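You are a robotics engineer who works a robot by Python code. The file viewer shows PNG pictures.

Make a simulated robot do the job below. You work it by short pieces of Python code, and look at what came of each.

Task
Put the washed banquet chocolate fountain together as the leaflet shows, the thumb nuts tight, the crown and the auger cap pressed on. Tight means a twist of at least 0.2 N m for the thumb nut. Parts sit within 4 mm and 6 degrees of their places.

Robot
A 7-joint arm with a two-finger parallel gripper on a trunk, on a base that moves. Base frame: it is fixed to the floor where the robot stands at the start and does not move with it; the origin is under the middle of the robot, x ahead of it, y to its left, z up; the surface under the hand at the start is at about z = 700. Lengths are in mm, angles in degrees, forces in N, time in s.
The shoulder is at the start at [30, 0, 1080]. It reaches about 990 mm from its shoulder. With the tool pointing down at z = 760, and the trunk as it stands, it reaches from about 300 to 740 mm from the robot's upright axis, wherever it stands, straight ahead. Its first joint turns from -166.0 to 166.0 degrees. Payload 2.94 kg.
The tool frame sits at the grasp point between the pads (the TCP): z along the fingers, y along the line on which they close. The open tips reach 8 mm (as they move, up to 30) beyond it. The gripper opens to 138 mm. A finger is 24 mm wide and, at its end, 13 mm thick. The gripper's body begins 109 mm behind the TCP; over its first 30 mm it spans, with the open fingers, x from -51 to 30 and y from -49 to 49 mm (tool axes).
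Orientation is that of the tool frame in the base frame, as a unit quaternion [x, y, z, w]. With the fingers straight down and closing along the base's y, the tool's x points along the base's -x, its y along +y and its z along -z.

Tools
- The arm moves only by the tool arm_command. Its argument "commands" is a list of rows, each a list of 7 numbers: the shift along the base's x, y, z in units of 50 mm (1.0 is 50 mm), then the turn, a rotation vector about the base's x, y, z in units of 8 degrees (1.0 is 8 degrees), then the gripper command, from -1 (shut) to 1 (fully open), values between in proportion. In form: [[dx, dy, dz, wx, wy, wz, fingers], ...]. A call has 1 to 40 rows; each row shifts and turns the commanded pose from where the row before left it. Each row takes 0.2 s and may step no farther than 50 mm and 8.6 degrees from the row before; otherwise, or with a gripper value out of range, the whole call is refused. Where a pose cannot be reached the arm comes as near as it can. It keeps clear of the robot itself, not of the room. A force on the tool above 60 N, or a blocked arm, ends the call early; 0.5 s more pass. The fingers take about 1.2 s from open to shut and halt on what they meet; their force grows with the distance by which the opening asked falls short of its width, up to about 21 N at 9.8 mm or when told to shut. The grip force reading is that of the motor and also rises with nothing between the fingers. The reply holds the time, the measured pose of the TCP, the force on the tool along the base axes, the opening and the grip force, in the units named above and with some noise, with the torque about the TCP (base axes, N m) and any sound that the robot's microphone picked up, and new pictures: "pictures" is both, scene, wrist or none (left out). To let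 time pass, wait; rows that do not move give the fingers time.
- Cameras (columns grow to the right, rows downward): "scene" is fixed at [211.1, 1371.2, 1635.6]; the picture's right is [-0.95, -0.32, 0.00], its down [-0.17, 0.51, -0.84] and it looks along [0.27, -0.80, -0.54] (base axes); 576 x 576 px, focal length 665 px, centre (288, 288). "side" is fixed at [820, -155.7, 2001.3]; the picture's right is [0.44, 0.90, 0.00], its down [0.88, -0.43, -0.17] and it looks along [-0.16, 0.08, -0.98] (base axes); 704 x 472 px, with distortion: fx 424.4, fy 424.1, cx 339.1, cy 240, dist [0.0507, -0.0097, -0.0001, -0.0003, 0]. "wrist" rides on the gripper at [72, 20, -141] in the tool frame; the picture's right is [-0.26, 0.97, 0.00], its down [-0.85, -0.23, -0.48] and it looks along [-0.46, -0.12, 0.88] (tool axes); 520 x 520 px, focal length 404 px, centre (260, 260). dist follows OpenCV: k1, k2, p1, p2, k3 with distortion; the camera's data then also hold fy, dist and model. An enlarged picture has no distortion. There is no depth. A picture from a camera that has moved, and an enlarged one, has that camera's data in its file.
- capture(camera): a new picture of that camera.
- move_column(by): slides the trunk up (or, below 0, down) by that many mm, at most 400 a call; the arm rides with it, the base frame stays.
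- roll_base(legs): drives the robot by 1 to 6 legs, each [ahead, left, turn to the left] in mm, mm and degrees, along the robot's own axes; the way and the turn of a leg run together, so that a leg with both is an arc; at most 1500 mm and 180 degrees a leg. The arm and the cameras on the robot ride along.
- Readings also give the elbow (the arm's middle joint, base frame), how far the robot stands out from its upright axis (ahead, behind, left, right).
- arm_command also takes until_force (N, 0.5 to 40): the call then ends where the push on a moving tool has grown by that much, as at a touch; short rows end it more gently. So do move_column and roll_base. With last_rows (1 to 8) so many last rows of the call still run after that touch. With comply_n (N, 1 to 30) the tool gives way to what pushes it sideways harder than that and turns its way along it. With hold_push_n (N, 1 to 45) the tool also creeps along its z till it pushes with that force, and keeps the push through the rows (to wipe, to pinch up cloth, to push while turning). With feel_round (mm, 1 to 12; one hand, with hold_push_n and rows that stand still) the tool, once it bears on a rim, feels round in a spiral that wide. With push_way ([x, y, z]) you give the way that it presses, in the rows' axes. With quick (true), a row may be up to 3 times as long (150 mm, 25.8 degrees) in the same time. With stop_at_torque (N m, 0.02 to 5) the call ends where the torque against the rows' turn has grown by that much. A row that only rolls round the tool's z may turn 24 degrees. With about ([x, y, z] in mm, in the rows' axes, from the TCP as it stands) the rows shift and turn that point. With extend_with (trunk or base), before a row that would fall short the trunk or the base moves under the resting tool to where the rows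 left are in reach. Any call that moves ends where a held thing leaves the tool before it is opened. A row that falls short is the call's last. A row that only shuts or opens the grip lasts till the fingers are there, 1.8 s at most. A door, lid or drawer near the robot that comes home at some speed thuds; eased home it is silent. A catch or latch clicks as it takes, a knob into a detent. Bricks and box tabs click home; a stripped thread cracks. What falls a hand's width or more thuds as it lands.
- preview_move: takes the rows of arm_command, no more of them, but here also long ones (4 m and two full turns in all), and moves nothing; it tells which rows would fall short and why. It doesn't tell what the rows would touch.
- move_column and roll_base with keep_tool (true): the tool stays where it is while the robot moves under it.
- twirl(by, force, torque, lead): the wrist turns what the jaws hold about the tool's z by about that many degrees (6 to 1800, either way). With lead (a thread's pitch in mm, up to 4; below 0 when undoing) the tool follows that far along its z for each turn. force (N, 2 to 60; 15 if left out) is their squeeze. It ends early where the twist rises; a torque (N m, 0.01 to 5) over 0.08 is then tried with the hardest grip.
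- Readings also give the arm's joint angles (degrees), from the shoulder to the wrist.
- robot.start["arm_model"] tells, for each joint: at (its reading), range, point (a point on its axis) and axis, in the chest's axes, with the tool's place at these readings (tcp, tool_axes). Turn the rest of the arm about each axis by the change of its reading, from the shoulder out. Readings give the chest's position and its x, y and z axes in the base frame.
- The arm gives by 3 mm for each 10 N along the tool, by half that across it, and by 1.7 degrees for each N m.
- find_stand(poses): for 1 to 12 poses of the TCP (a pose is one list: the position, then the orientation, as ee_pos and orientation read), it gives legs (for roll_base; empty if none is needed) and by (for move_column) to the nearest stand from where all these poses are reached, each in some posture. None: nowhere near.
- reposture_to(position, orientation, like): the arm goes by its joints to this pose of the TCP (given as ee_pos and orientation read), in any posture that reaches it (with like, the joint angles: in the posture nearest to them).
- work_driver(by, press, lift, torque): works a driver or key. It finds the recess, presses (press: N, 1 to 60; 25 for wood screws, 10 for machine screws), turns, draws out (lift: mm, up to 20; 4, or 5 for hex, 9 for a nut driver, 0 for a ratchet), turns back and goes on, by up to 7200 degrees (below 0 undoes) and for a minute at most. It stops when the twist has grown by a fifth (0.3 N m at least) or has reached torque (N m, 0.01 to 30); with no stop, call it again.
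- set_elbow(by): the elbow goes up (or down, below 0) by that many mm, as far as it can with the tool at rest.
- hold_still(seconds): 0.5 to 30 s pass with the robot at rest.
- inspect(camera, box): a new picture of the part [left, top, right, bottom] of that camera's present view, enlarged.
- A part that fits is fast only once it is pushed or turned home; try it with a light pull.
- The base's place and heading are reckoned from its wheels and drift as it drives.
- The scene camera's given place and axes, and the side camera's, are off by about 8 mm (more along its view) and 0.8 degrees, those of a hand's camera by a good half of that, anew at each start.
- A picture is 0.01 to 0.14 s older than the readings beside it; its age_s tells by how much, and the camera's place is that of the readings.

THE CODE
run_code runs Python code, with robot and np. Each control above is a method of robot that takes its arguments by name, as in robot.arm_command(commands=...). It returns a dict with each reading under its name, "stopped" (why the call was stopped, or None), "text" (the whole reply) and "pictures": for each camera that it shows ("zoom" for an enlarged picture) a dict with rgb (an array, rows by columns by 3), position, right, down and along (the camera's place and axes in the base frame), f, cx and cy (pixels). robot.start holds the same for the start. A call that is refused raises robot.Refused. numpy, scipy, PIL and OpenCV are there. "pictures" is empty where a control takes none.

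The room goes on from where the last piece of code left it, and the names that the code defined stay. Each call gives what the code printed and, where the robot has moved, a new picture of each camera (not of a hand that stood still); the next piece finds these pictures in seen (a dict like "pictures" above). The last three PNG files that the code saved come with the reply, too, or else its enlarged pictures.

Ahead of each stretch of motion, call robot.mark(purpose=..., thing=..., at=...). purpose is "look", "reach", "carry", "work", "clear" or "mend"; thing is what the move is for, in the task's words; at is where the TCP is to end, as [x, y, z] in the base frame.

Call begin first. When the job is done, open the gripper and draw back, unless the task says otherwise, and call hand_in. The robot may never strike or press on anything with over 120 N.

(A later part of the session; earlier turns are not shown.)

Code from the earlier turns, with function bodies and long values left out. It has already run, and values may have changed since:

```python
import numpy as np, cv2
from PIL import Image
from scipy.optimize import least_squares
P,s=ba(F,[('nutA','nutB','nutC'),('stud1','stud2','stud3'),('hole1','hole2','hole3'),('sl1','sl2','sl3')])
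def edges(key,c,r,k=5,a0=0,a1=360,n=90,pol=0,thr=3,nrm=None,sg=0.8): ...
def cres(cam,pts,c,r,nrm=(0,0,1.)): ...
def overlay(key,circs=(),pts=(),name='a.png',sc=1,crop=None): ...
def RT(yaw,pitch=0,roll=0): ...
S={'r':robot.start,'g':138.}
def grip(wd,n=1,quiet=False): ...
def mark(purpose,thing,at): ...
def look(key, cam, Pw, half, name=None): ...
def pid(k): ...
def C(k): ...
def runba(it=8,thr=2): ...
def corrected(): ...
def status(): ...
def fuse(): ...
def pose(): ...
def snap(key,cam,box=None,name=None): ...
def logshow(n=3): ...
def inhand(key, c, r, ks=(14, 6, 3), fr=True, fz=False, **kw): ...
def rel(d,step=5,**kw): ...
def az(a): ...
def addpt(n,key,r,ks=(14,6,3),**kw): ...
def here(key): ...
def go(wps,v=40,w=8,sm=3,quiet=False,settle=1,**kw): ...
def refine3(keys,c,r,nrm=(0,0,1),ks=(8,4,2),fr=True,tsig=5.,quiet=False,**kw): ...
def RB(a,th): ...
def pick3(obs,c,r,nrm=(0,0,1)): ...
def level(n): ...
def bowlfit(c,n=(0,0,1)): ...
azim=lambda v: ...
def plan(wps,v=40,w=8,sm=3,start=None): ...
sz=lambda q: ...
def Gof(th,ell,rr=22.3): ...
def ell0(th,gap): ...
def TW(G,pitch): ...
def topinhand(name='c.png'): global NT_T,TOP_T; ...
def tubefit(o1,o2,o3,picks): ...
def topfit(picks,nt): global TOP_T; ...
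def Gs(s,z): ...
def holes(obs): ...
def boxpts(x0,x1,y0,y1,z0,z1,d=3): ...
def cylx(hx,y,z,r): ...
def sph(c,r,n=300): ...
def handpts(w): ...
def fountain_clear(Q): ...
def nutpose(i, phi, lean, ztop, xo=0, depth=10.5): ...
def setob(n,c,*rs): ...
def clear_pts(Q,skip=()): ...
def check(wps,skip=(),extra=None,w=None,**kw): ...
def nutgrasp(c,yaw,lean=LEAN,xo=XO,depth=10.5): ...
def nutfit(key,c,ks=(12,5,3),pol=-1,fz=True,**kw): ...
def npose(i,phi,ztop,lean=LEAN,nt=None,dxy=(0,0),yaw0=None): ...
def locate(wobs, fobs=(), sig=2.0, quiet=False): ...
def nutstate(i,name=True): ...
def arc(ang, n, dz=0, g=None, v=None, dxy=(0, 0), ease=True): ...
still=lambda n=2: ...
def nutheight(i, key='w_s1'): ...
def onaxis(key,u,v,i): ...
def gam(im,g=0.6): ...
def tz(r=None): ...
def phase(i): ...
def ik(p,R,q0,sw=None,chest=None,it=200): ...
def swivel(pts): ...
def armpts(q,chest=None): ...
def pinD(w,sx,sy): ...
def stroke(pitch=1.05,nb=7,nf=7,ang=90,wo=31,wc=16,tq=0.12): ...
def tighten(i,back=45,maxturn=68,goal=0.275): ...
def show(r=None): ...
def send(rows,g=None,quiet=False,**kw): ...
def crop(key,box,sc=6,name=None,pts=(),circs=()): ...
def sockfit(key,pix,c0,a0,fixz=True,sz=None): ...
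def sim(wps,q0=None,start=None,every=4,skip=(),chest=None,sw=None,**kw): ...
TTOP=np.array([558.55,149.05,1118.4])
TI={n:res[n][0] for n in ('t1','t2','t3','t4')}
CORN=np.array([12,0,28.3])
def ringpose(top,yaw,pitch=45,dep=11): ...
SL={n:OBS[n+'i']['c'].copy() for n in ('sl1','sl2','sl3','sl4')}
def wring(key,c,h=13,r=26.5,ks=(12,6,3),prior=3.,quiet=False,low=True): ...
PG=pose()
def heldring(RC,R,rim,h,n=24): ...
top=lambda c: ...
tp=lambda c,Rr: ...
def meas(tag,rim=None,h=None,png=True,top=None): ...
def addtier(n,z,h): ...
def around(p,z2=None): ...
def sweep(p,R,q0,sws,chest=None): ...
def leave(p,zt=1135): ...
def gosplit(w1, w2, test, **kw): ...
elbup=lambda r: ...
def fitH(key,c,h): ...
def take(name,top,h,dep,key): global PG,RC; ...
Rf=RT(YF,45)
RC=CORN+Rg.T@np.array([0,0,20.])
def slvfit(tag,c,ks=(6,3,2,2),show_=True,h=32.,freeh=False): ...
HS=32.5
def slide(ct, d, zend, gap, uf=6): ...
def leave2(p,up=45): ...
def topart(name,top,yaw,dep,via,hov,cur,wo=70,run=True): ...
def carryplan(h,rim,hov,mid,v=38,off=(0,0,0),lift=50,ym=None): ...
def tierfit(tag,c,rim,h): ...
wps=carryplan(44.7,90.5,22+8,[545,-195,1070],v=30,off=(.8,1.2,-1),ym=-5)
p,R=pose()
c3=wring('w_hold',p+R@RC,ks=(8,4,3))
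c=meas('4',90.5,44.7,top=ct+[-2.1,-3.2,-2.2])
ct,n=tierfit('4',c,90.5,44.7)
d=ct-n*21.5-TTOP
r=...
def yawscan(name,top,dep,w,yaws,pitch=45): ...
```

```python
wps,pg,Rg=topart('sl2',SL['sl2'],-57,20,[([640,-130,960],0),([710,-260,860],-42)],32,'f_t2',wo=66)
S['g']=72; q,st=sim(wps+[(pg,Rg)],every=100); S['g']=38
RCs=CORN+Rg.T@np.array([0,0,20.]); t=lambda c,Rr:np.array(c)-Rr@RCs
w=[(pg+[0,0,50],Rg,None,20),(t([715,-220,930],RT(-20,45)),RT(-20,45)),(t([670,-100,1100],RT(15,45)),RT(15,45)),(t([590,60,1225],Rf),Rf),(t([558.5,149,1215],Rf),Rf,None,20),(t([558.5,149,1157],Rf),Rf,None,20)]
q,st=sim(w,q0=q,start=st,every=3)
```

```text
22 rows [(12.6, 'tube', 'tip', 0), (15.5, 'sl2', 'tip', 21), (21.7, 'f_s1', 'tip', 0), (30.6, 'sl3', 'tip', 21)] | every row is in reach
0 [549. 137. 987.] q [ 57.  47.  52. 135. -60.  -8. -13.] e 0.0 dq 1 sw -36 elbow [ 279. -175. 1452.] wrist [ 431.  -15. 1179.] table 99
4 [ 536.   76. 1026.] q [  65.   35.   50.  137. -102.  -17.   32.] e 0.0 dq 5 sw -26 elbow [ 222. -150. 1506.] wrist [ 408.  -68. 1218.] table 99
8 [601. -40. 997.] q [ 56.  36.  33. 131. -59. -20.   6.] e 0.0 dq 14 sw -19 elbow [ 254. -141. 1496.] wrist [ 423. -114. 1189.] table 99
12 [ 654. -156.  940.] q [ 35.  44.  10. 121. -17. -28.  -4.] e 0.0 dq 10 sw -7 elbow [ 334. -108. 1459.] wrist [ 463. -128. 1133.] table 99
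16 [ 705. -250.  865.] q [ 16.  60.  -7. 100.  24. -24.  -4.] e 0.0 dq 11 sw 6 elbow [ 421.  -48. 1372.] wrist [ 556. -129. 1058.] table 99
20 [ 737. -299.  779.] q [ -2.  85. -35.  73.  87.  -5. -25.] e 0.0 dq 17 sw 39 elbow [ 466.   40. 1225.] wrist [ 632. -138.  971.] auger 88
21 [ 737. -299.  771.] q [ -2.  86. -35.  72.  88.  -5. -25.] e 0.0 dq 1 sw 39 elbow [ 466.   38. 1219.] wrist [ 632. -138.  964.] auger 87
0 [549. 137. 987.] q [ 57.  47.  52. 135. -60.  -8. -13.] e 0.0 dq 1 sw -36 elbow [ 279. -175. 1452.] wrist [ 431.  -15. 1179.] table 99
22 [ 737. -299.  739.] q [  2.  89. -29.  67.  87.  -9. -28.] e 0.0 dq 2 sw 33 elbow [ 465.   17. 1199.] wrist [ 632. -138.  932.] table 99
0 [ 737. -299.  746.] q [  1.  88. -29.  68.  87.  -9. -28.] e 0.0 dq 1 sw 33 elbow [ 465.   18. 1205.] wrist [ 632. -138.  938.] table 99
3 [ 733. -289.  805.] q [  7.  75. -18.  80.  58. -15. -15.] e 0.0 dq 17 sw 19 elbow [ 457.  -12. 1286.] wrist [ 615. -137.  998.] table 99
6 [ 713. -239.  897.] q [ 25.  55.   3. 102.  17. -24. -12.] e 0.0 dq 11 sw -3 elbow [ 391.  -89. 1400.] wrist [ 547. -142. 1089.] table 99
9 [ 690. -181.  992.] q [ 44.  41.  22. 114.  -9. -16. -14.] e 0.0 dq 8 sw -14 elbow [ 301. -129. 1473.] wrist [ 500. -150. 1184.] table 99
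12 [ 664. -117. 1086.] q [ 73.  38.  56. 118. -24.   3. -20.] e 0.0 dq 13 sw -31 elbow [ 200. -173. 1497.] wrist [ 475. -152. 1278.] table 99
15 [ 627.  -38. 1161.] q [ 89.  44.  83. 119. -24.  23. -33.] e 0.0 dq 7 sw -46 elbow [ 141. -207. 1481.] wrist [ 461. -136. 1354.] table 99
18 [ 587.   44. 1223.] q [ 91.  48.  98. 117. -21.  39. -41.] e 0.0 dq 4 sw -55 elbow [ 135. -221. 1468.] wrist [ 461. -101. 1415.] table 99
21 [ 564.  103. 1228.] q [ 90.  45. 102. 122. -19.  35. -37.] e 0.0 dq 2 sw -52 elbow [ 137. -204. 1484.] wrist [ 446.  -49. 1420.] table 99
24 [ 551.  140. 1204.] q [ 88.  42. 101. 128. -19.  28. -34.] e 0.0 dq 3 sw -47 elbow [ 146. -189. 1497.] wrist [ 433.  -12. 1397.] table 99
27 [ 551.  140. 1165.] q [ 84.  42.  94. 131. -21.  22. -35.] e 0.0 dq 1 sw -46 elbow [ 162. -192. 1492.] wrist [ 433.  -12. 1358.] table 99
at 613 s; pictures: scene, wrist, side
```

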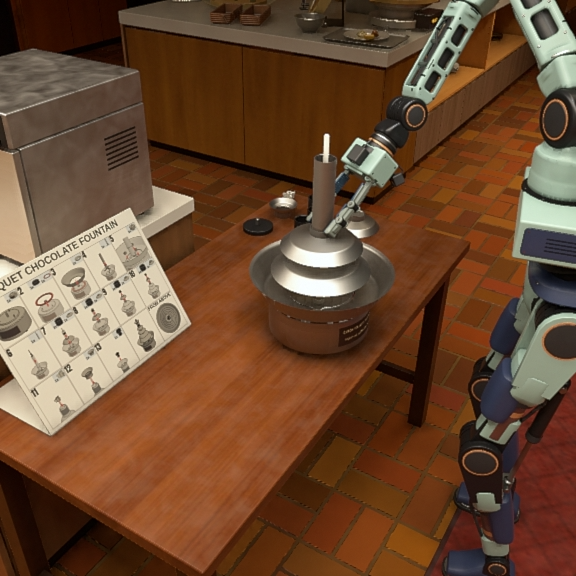

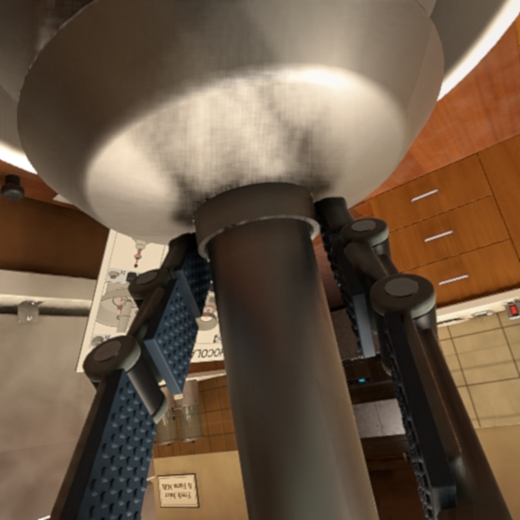

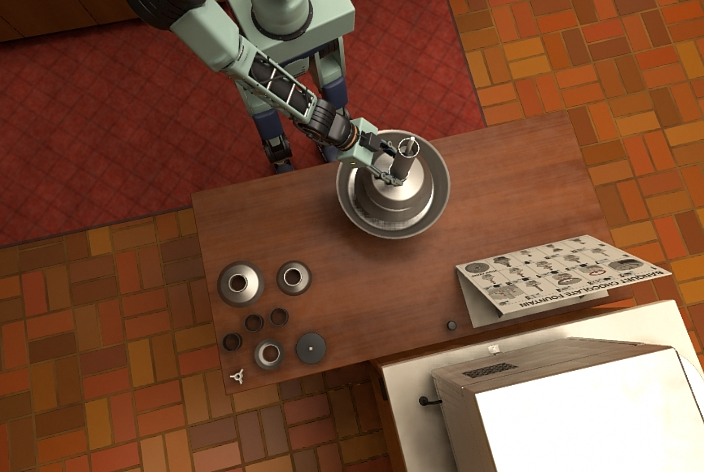

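```python
mark('clear','second tier',wps[1][0]); grip(72,quiet=True); mark('reach','sleeve',pg); r=go(wps); print(r['elbow'])
look('w_sl2','wrist',SL['sl2']-[0,0,10],55); cw=wring('w_sl2',SL['sl2']+[1,0,0],h=32.2); overlay('w_sl2',[(cw,26.5),(cw-[0,0,32.2],26.5)],[],'a.png')
c=meas('5',90.5,44.7,top=np.r_[TTOP[:2],963]); ct,n=tierfit('5',c,90.5,44.7)
```

```text
t 618.8 tcp [ 736.04 -300.18  772.41] z [0.38, -0.593, -0.71] yaw -57.3 F [-0.1, -0.1, 0.0]  T [0.0, 0.01, 0.02] w 65.4 gf 0.1 q [5.9, 82.4, -21.3, 71.4, 82.0, -13.8, -31.4]
[462.7, -9.3, 1242.8]
ring [ 743.56 -307.3   732.77] shift [-0.73  1.8   1.77] med 0.37 [39, 58]
circle [558.39 149.61 918.96] r 90.14 tilt [ 0.02 -0.32] med 0.17 [87, 63]
collar top [558.29 149.82 963.82] from rim [558.4  149.36 963.66] bottom - tube top [  -0.27    0.89 -176.08] med 0.19 [45, 40]
at 619 s; pictures: scene, wrist, side, a.png, c.png
```

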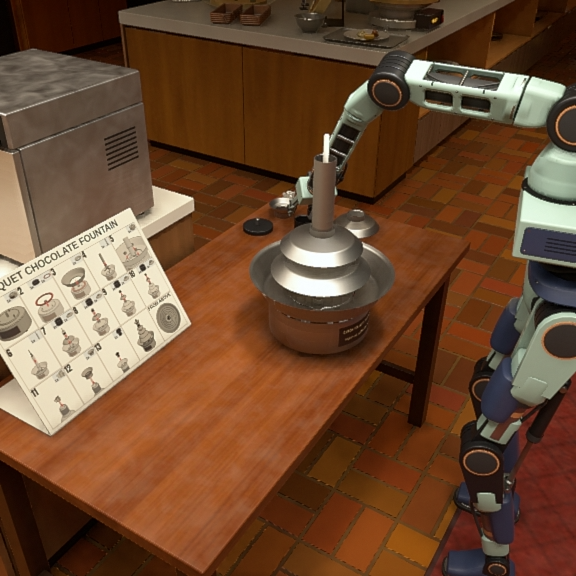

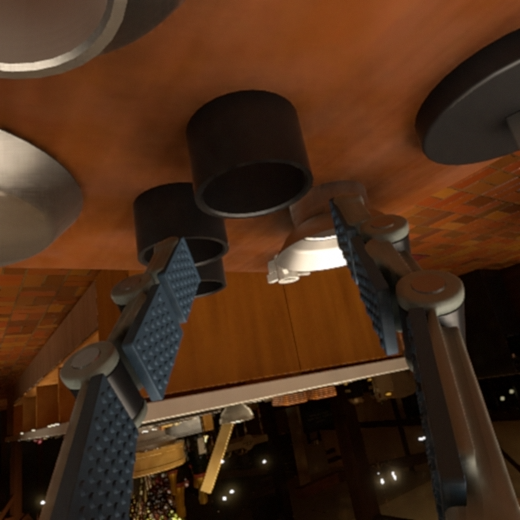

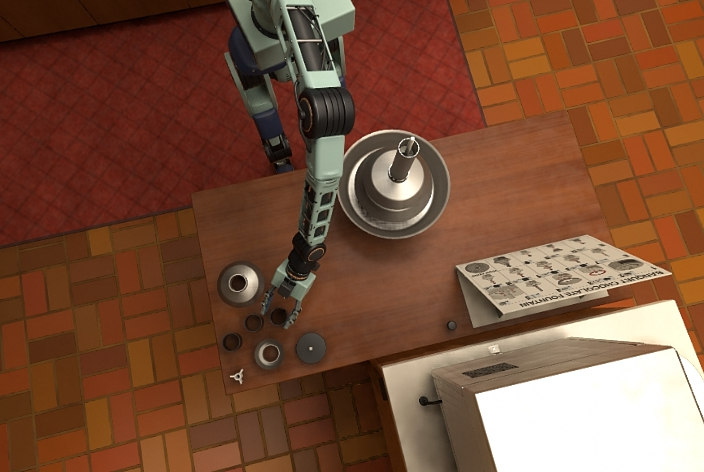

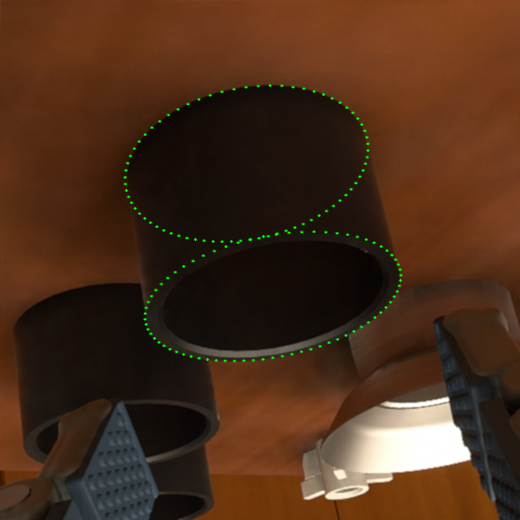

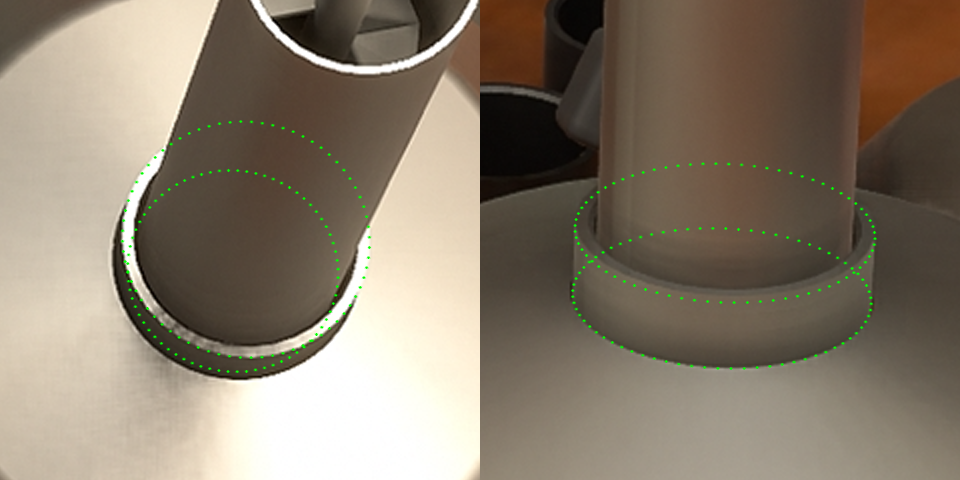

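```python
r=take('sl2',cw,32.2,20,'w_sl2')
if r:
    RC=CORN+PG[1].T@np.array([0,0,20.]); HR=heldring(RC,PG[1],26.5,HS); t=lambda c,Rr:np.array(c)-Rr@RC
    wps=carryplan(HS,26.5,HS+7,[670,-100,1100],ym=15,lift=55); wps.insert(2,(t([718,-225,930],RT(-22,45)),RT(-22,45),None,38))
    check(wps,extra=HR,w=53,sm=3)
    mark('carry','sleeve',np.r_[TTOP[:2],997]-Rf@RC); r=go(wps,settle=2)
    c=meas('6'); ct,n,h_=slvfit('6',c,ks=(9,4,2,2),h=32.6)
```

```text
ring [ 743.55 -307.28  732.78] shift [-0.01  0.02  0.02] med 0.36 [38, 58]
6 rows [(14.4, 'sl3', 'tip', 5), (14.6, 'table', 'tip', 5), (39.2, 't3', 'link', 5), (43.0, 'stand', 'tip', 5)] | every row is in reach
t 621.2 tcp [ 737.9  -297.43  740.97] z [0.38, -0.593, -0.71] yaw -57.3 F [-0.3, -0.5, 0.4] [0.03, 0.02, 0.57] T [-0.01, 0.01, 0.01] w 51.8 gf 20.9 q [6.7, 86.9, -20.3, 66.6, 84.2, -14.9, -33.1]
ring [ 744.7  -307.96  731.43] shift [ 1.15 -0.68 -1.35] med 0.28 [51, 59]
top in tool [-2.18  0.05 15.6 ]
29 rows [(3.2, 'table', 'held', 0), (8.0, 'tube', 'held', 28), (13.4, 'auger', 'held', 25), (15.9, 'sl3', 'tip', 0)] | every row is in reach
t 627.6 tcp [ 551.16  140.23 1165.66] z [0.437, 0.562, -0.702] yaw 52.0 F [0.1, 0.3, -0.8] [0.15, -0.02, -0.75] T [0.02, -0.03, 0.0] w 51.8 gf 20.5 q [84.4, 44.9, 95.3, 131.0, -27.2, 22.4, -30.3]
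top [ 557.83  149.82 1156.19] h 32.6 tilt [-0.63 -1.22] bottom - tube top [-0.36  1.46  5.19] med 0.31 [56, 53, 60, 49, 47, 54]
at 628 s; pictures: scene, wrist, side, a.png, c.png
```

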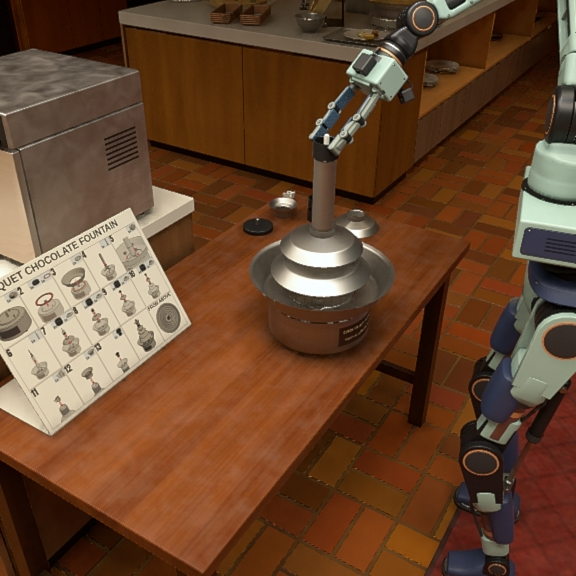

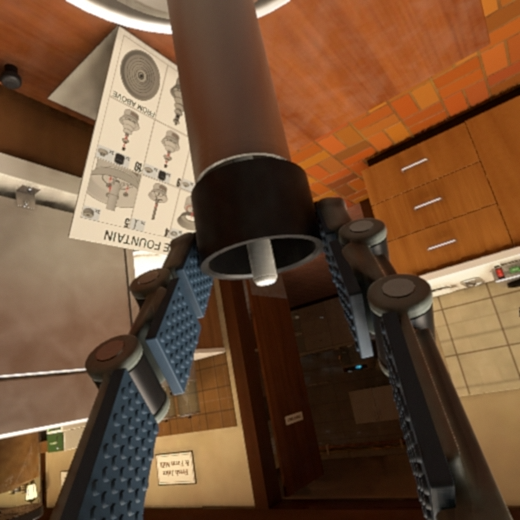

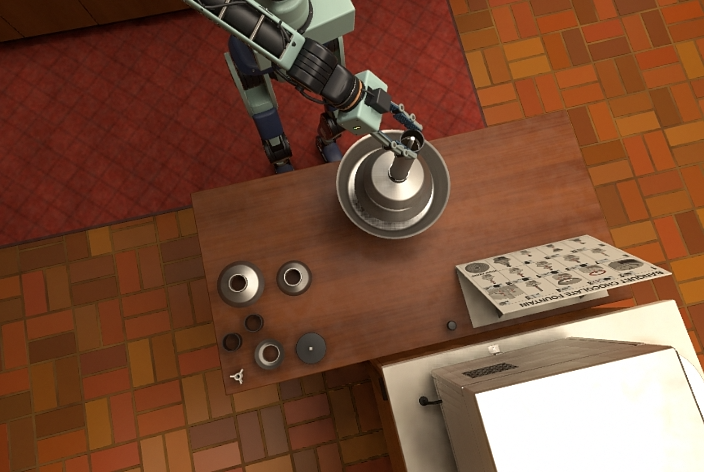

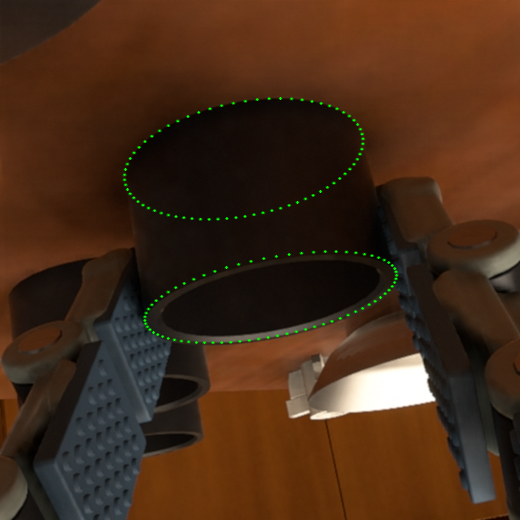

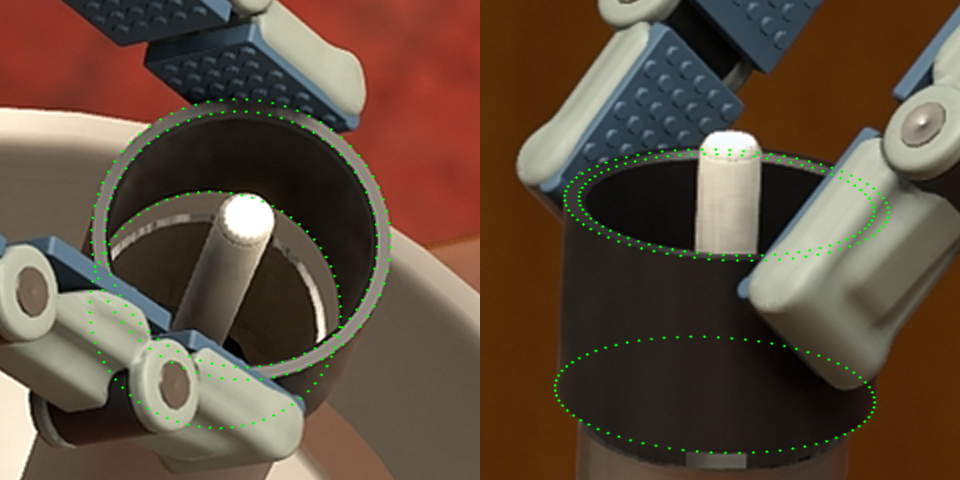

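```python
r,TZ=slide(ct,(-0.45,1.2),997,5.2)
look('sc_e','scene',np.r_[TTOP[:2],985],50,'a.png')
```

```text
t 629.9 tcp [ 552.23  138.62 1132.94] z [0.437, 0.562, -0.702] yaw 52.0 F [-0.4, 0.2, 0.3]  T [0.0, 0.05, -0.02] w 51.8 gf 21.3 q [81.0, 45.5, 88.8, 132.7, -29.5, 17.6, -31.4]
top z 1123.5
   >> ["stopped in row 17: the force on the tool changed by as much as was asked; the commanded pose now lies on the row's line, as far along as the tool got"]
t 636.1 tcp [ 552.89  139.62 1007.71] z [0.438, 0.562, -0.701] yaw 52.0 F [0.8, -0.8, 0.5]  T [0.04, -0.02, -0.02] w 51.8 gf 20.6 q [62.9, 49.5, 60.4, 135.2, -37.1, -2.4, -35.3]
top z 998.2 wanted 997
at 636 s; pictures: scene, wrist, side, a.png
```

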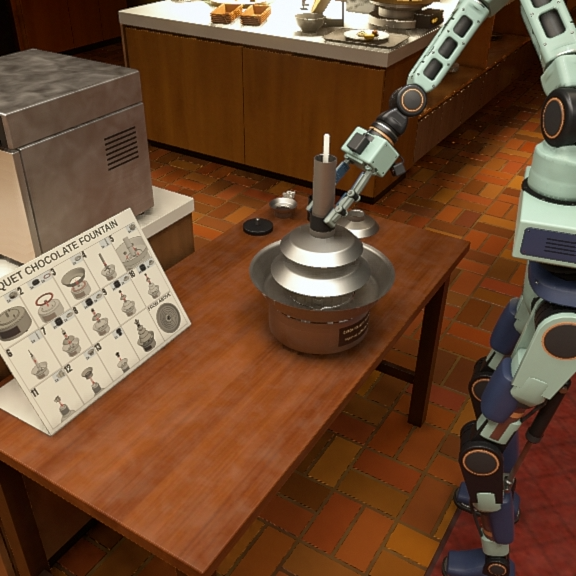

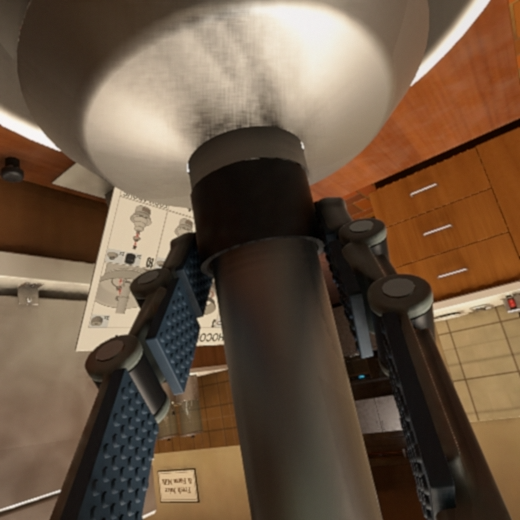

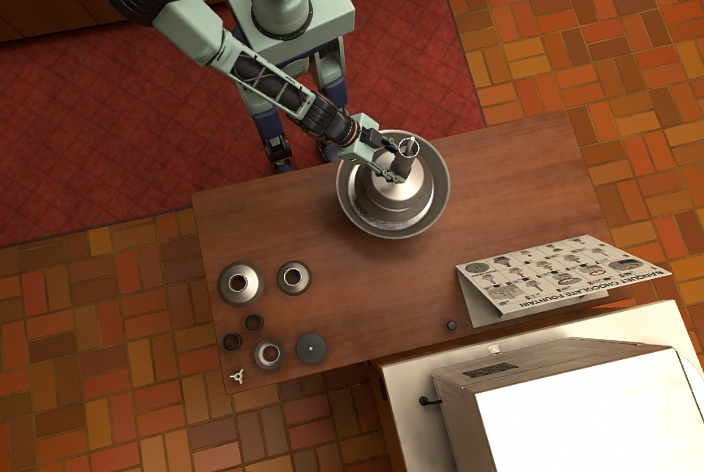

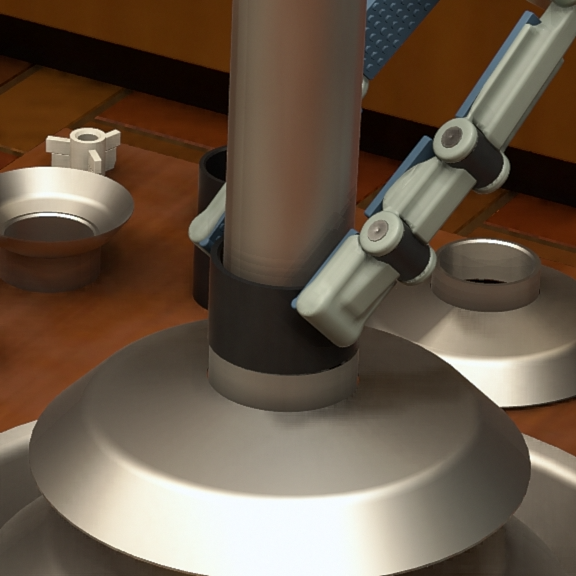

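```python
setob('f_s2',TTOP,(26.5,963,998))
wps,pg,Rg=topart('t3',TI['t3'],-18,11,[([585,-170,965],8)],22,'f_s2')
```

```text
21 rows [(11.4, 'tube', 'tip', 0), (15.9, 't3', 'tip', 20), (23.8, 'f_t2', 'tip', 0), (44.5, 'f_s1', 'tip', 0)] | every row is in reach
0 [ 551.  137. 1011.] q [ 64.  49.  61. 135. -37.  -2. -35.] e 0.0 dq 1 sw -42 elbow [ 256. -198. 1447.] wrist [ 432.  -16. 1202.] table 99
4 [ 537.   77. 1051.] q [ 83.  51.  74. 137. -37.   9. -37.] e 0.0 dq 3 sw -48 elbow [ 174. -234. 1445.] wrist [ 409.  -68. 1242.] table 99
8 [ 577.  -61. 1011.] q [ 83.  48.  59. 132. -34.  -2. -34.] e 0.0 dq 5 sw -40 elbow [ 168. -231. 1450.] wrist [ 403. -145. 1203.] table 99
12 [ 586. -208.  937.] q [ 78.  54.  40. 122. -27. -15. -33.] e 0.0 dq 4 sw -33 elbow [ 193. -250. 1416.] wrist [ 394. -219. 1129.] table 99
16 [ 589. -331.  846.] q [ 75.  67.  31. 106. -23. -19. -33.] e 0.0 dq 5 sw -31 elbow [ 214. -283. 1335.] wrist [ 402. -289. 1038.] table 99
20 [ 590. -372.  780.] q [ 73.  78.  29.  95. -23. -20. -32.] e 0.0 dq 1 sw -32 elbow [ 225. -294. 1273.] wrist [ 407. -313.  973.] table 99
at 636 s; pictures: scene, wrist, side
```

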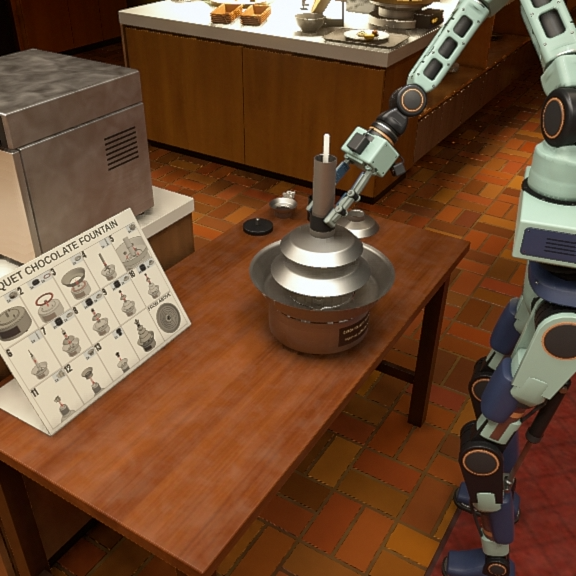

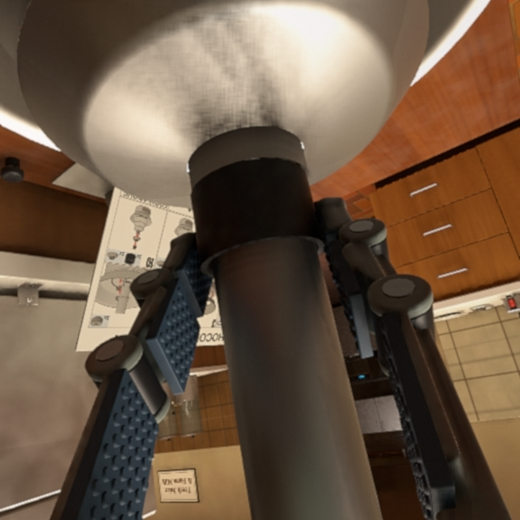

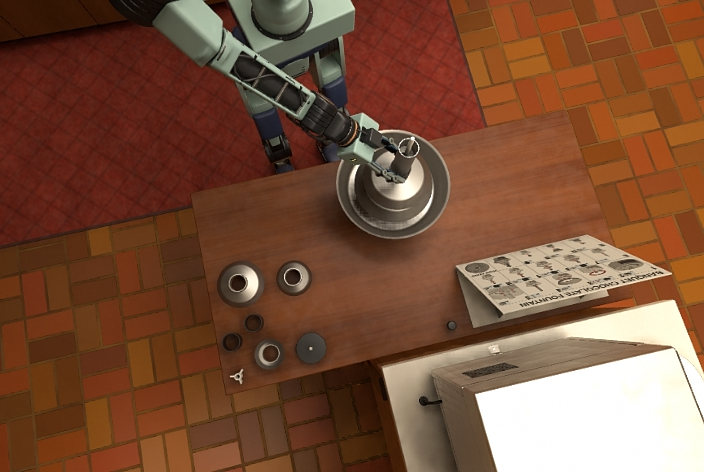

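```python
mark('clear','sleeve',wps[1][0]); grip(72,quiet=True); mark('reach','third tier',pg); r=go(wps)
look('w_t3','wrist',TI['t3'],55); cw=wring('w_t3',TI['t3']+[0,0,1]); overlay('w_t3',[(cw,26.5),(cw-[0,0,13],26.5)],[],'a.png');
```

```text
t 641.6 tcp [ 588.97 -372.62  779.86] z [0.671, -0.217, -0.709] yaw -17.8 F [0.0, 0.0, -0.8]  T [-0.01, 0.0, 0.04] w 69.6 gf 0.1 q [72.1, 77.1, 27.2, 94.5, -25.3, -20.6, -28.7]
ring [ 600.95 -373.76  742.88] shift [-0.2   2.05  1.08] med 0.23 [44, 56]
at 642 s; pictures: scene, wrist, side, a.png
```

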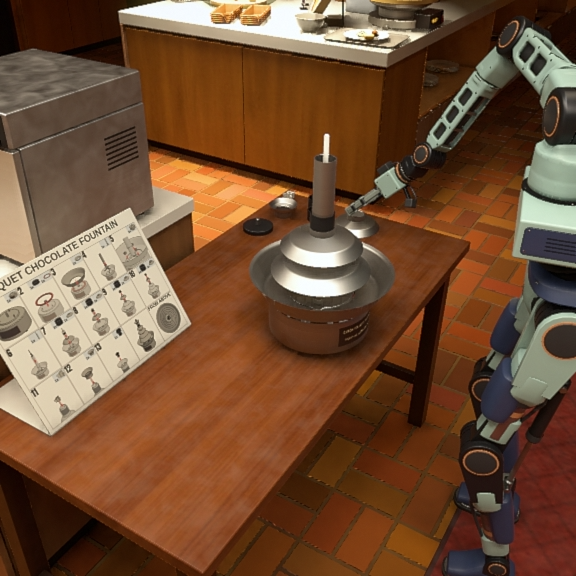

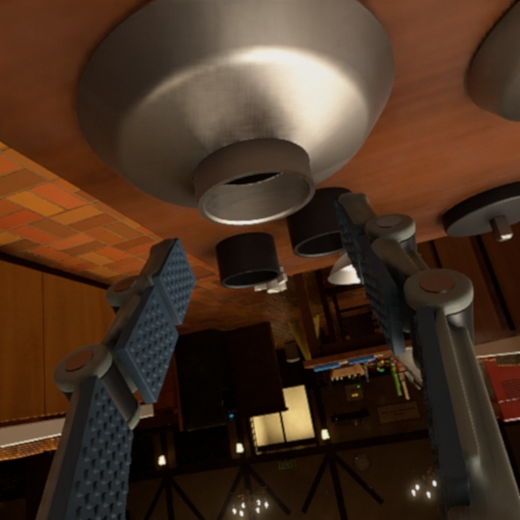

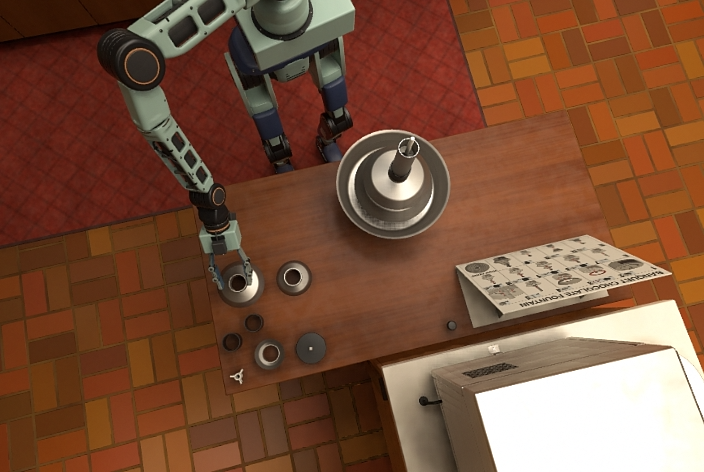

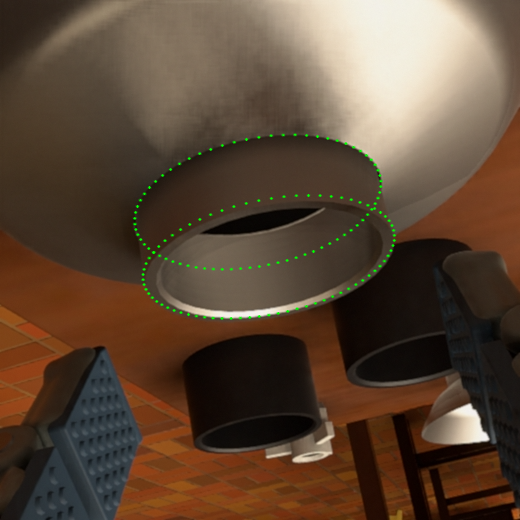

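```python
r=take('t3',cw,13,11,'w_t3')
if r:
    HR=heldring(RC,PG[1],72,40.8); wps=carryplan(40.8,72,22+8,[610,-170,1070],v=34,off=(-.7,-1.5,0),ym=5)
    check(wps,extra=HR,w=53,sm=4); q,st=sim(wps,every=5,sm=4)
    mark('carry','third tier',np.r_[TTOP[:2],1019]-Rf@RC); r=go(wps[:-2],sm=4,settle=1)
    p,R=pose(); look('w_hold','wrist',p+R@RC,55); c3=wring('w_hold',p+R@RC,ks=(8,4,3))
    if not r['stopped'] and np.linalg.norm(R.T@(c3-p)-RC)<3:
        r=go(wps[-2:],settle=2); c=meas('7',72,40.8); ct,n=tierfit('7',c,72,40.8)
```

```text
ring [ 600.93 -373.76  742.9 ] shift [-0.02 -0.    0.01] med 0.20 [42, 56]
4 rows [(33.7, 'table', 'tip', 3), (66.2, 't4', 'tip', 3), (83.1, 'sl3', 'tip', 3), (128.2, 'sl4', 'tip', 3)] | every row is in reach
t 643.5 tcp [ 589.67 -370.6   761.7 ] z [0.671, -0.218, -0.708] yaw -17.9 F [0.7, -0.4, -0.5] [-0.06, -0.2, 0.34] T [-0.02, 0.03, -0.06] w 52.9 gf 21.2 q [72.0, 80.3, 27.4, 92.3, -25.2, -21.2, -30.4]
ring [ 599.7  -373.46  743.5 ] shift [-1.23  0.3   0.61] med 0.24 [47, 46]
top in tool [ 5.46  0.39 20.25]
34 rows [(5.2, 'table', 'held', 0), (17.7, 'tube', 'held', 33), (19.9, 'auger', 'held', 33), (29.1, 'sl3', 'held', 0)] | every row is in reach
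0 [ 590. -371.  764.] q [ 72.  80.  27.  92. -25. -21. -30.] e 0.0 dq 0 sw -32 elbow [ 231. -292. 1261.] wrist [ 407. -311.  957.] table 99
5 [ 591. -350.  838.] q [ 73.  69.  29. 102. -23. -20. -30.] e 0.0 dq 4 sw -30 elbow [ 223. -281. 1330.] wrist [ 406. -298. 1030.] table 99
10 [ 595. -255.  972.] q [ 77.  49.  39. 119. -23. -13. -28.] e 0.0 dq 4 sw -29 elbow [ 191. -232. 1444.] wrist [ 404. -240. 1164.] table 99
15 [ 598. -153. 1101.] q [ 93.  39.  68. 125. -24.   6. -28.] e 0.0 dq 7 sw -36 elbow [ 124. -193. 1501.] wrist [ 408. -186. 1294.] table 99
20 [ 588.  -26. 1209.] q [ 97.  48.  94. 118. -22.  36. -41.] e 0.0 dq 6 sw -54 elbow [ 104. -224. 1471.] wrist [ 441. -150. 1401.] table 99
25 [ 562.  103. 1246.] q [ 91.  44. 104. 121. -17.  37. -38.] e 0.0 dq 3 sw -52 elbow [ 131. -200. 1494.] wrist [ 444.  -49. 1439.] table 99
30 [ 552.  139. 1190.] q [ 86.  42.  97. 129. -19.  25. -36.] e 0.0 dq 3 sw -46 elbow [ 153. -188. 1501.] wrist [ 433.  -12. 1382.] table 99
33 [ 552.  139. 1167.] q [ 84.  42.  93. 131. -20.  21. -37.] e 0.0 dq 1 sw -46 elbow [ 163. -190. 1497.] wrist [ 433.  -12. 1359.] table 99
t 649.8 tcp [ 553.6   137.11 1244.69] z [0.434, 0.556, -0.709] yaw 51.9 F [0.3, -1.0, -1.7]  T [-0.03, 0.03, 0.0] w 52.9 gf 20.2 q [91.0, 40.8, 106.6, 123.6, -16.4, 33.8, -33.8]
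ring [ 558.35  144.15 1227.67] shift [-1.34 -1.42  1.18] med 0.47 [57, 53]
t 651.8 tcp [ 550.59  139.83 1165.98] z [0.434, 0.556, -0.709] yaw 51.9 F [0.6, 0.3, -1.6] [0.24, 0.29, -1.97] T [-0.01, 0.01, -0.03] w 52.9 gf 20.9 q [84.6, 41.9, 94.4, 130.8, -20.5, 21.7, -35.9]
circle [ 557.65  149.91 1105.46] r 72.11 tilt [ 0.3  -0.35] med 0.12 [88, 80]
collar top [ 557.6   150.15 1146.17] from rim [ 557.87  149.66 1146.26] bottom - tube top [-1.07  1.23  6.27] med 0.21 [80, 40]
at 652 s; pictures: scene, wrist, side, a.png, c.png
```

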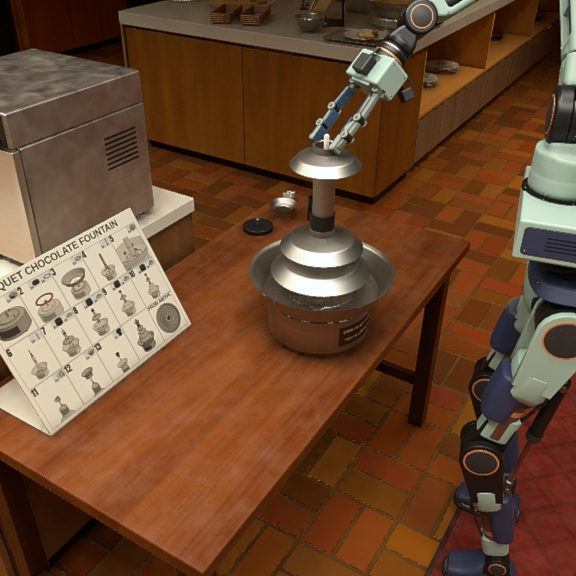

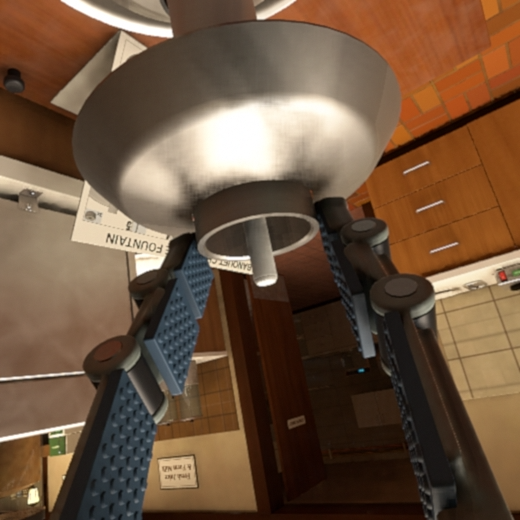

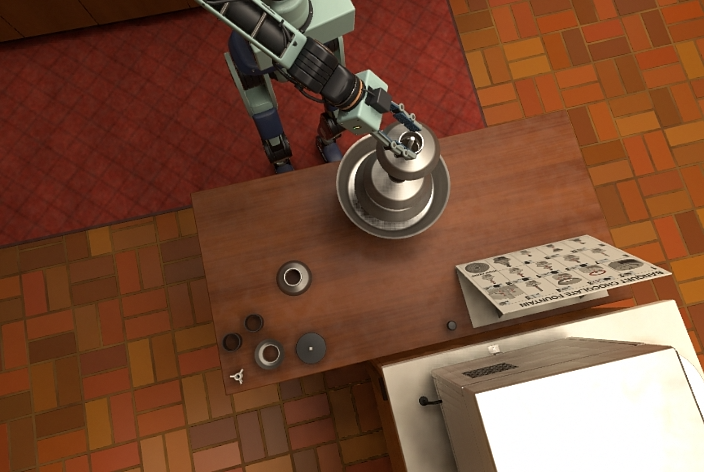

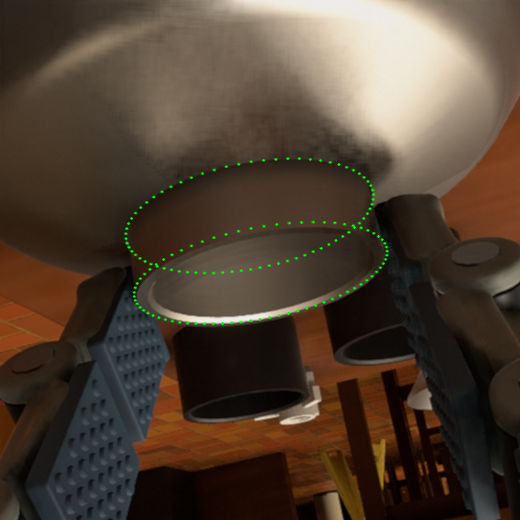

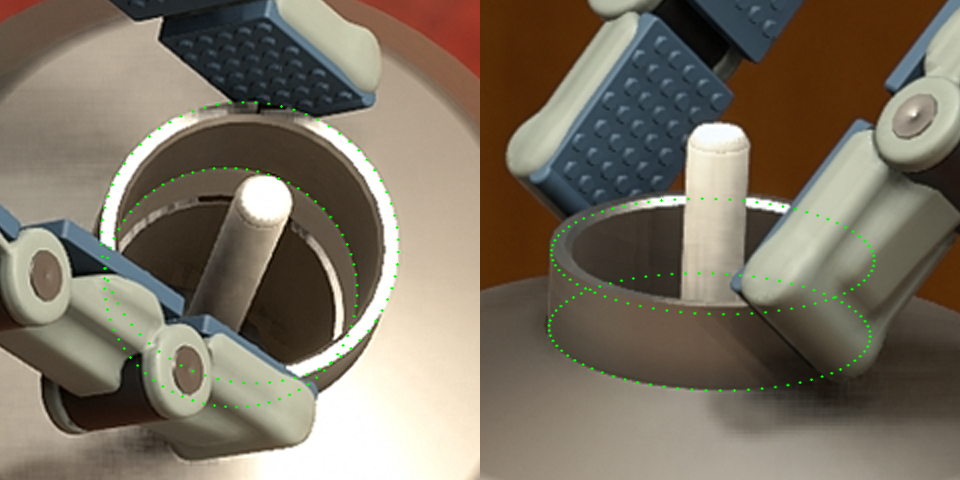

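```python
r,TZ=slide(ct,(-0.9,0.95),1019.3,6.3)
look('sc_e','scene',np.r_[TTOP[:2],1000],60,'a.png')
```

```text
t 654.0 tcp [ 551.82  138.5  1132.96] z [0.434, 0.556, -0.709] yaw 51.9 F [0.5, -0.8, -2.5]  T [0.0, 0.02, 0.02] w 52.9 gf 21.5 q [80.7, 42.9, 87.8, 132.6, -22.7, 16.9, -37.1]
top z 1113.1
   >> ["stopped in row 14: the force on the tool changed by as much as was asked; the commanded pose now lies on the row's line, as far along as the tool got"]
t 659.0 tcp [ 551.83  139.1  1039.51] z [0.435, 0.556, -0.708] yaw 51.9 F [-1.1, -0.6, -0.2]  T [-0.04, -0.04, 0.02] w 52.9 gf 20.8 q [67.3, 46.8, 67.2, 135.3, -28.8, 2.3, -40.1]
top z 1019.7 wanted 1019.3
at 659 s; pictures: scene, wrist, side, a.png
```

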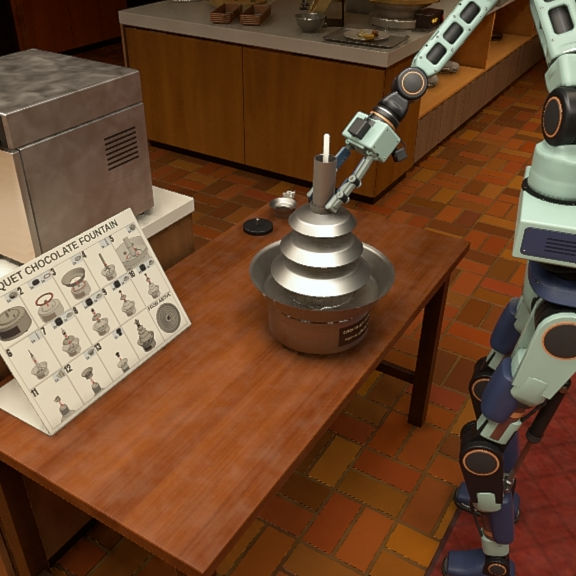

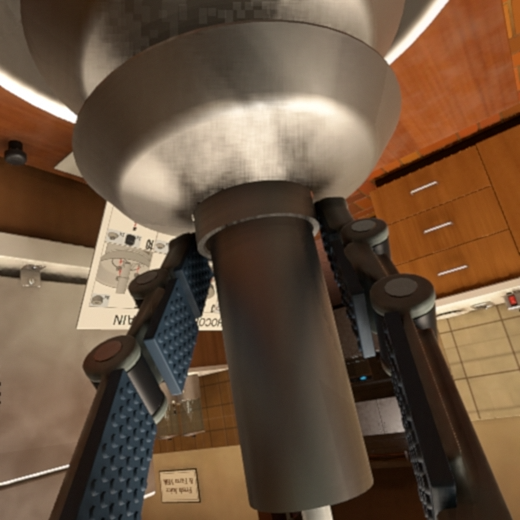

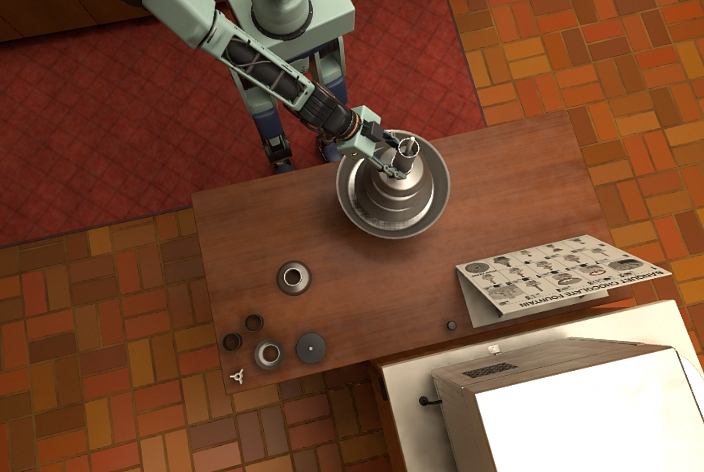

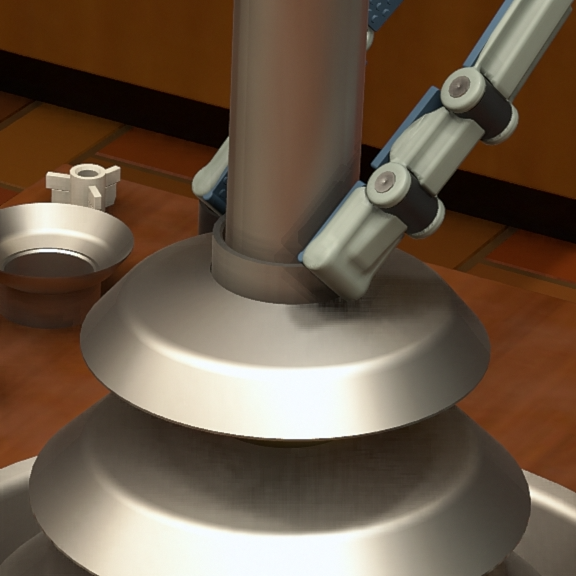

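```python
addtier('t3',1019.3,40.8)
yawscan('sl3',SL['sl3'],20,65,range(-50,1,10))
wps,pg,Rg=topart('sl3',SL['sl3'],-33,20,[([650,-190,980],-2)],32,'f_t3',wo=67)
```

```text
-50 [(14.8, 'crown', 'tip'), (28.7, 't4', 'cam'), (32.5, 'sl4', 'tip')] wrist d 633 az -29
-40 [(20.1, 'crown', 'tip'), (25.5, 'sl4', 'tip'), (38.5, 't4', 'cam')] wrist d 625 az -32
-30 [(18.0, 'sl4', 'tip'), (26.9, 'crown', 'tip'), (58.7, 't4', 'cam')] wrist d 625 az -36
-20 [(12.0, 'sl4', 'tip'), (34.5, 'crown', 'tip'), (65.3, 't4', 'link')] wrist d 632 az -40
-10 [(8.4, 'sl4', 'tip'), (40.6, 'crown', 'tip'), (64.5, 't4', 'link')] wrist d 646 az -43
0 [(8.1, 'sl4', 'tip'), (46.8, 'crown', 'tip'), (64.1, 't4', 'link')] wrist d 666 az -45
22 rows [(11.9, 'tube', 'tip', 0), (15.7, 'sl3', 'tip', 21), (21.1, 'f_s2', 'tip', 0), (36.8, 'crown', 'tip', 21)] | every row is in reach
0 [ 550.  136. 1043.] q [ 68.  47.  68. 135. -29.   3. -40.] e 0.0 dq 1 sw -42 elbow [ 234. -196. 1463.] wrist [ 431.  -15. 1235.] table 99
4 [ 537.   75. 1083.] q [ 86.  48.  80. 136. -28.  13. -42.] e 0.0 dq 3 sw -48 elbow [ 156. -225. 1463.] wrist [ 409.  -68. 1275.] table 99
8 [ 603.  -58. 1040.] q [ 80.  44.  61. 129. -24.  -1. -36.] e 0.0 dq 7 sw -38 elbow [ 179. -212. 1471.] wrist [ 426. -135. 1233.] table 99
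12 [ 654. -202.  966.] q [ 63.  49.  36. 117.  -9. -16. -33.] e 0.0 dq 5 sw -26 elbow [ 255. -204. 1442.] wrist [ 462. -189. 1159.] table 99
16 [ 694. -313.  866.] q [ 51.  64.  22.  96.   4. -20. -31.] e 0.0 dq 6 sw -21 elbow [ 325. -214. 1353.] wrist [ 516. -240. 1058.] table 99
20 [ 717. -377.  779.] q [ 45.  79.  15.  75.  14. -19. -30.] e 0.0 dq 3 sw -16 elbow [ 366. -205. 1259.] wrist [ 556. -272.  971.] table 99
21 [ 717. -377.  771.] q [ 45.  81.  15.  74.  13. -19. -30.] e 0.0 dq 1 sw -17 elbow [ 366. -205. 1252.] wrist [ 556. -272.  964.] table 99
at 659 s; pictures: scene, wrist, side
```

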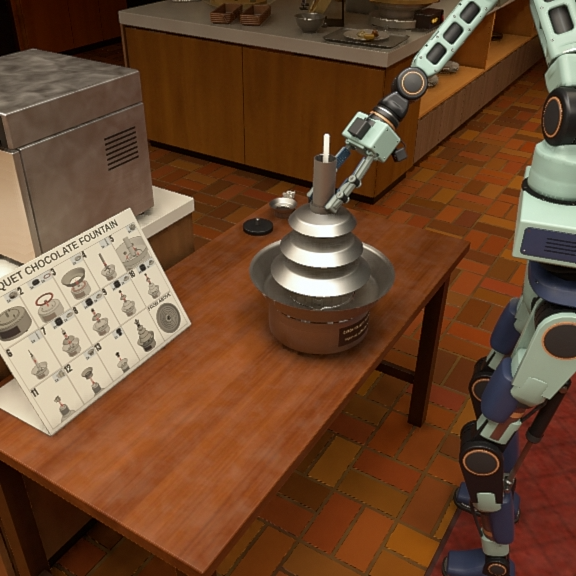

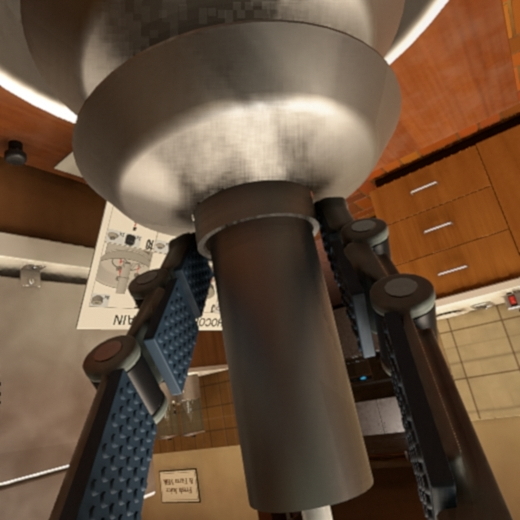

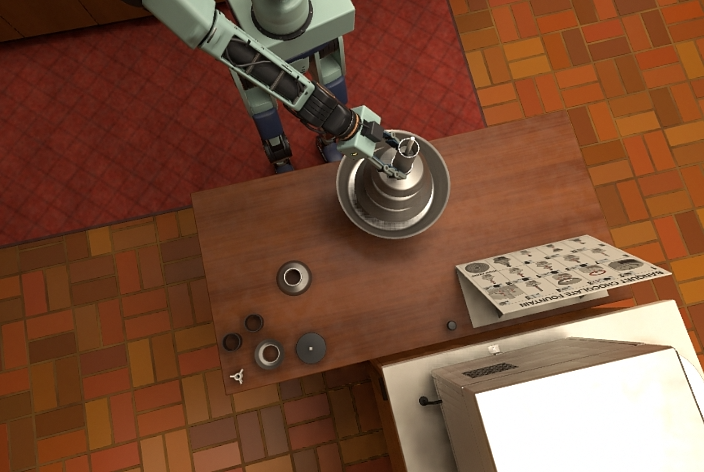

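```python
mark('clear','third tier',wps[1][0]); grip(72,quiet=True); mark('reach','sleeve',pg); r=go(wps)
look('w_sl3','wrist',SL['sl3']-[0,0,10],55); cw=wring('w_sl3',SL['sl3']+[0,1,1],h=32.2); overlay('w_sl3',[(cw,26.5),(cw-[0,0,32.2],26.5)],[],'a.png')
look('w_cr0','wrist',P['crown']-[0,0,15],65,'b.png'); look('w_sp0','wrist',P['spider']-[0,0,10],40,'c.png');
```

```text
t 664.8 tcp [ 716.33 -377.69  771.99] z [0.594, -0.381, -0.709] yaw -32.7 F [0.3, -0.2, -0.2]  T [-0.01, -0.02, -0.02] w 67.1 gf 0.0 q [44.8, 80.6, 14.6, 73.1, 11.5, -17.9, -28.0]
ring [ 730.51 -385.31  727.87] shift [ 3.93 -3.11 -4.13] med 0.51 [48, 54]
at 665 s; pictures: scene, wrist, side, a.png, b.png, c.png
```

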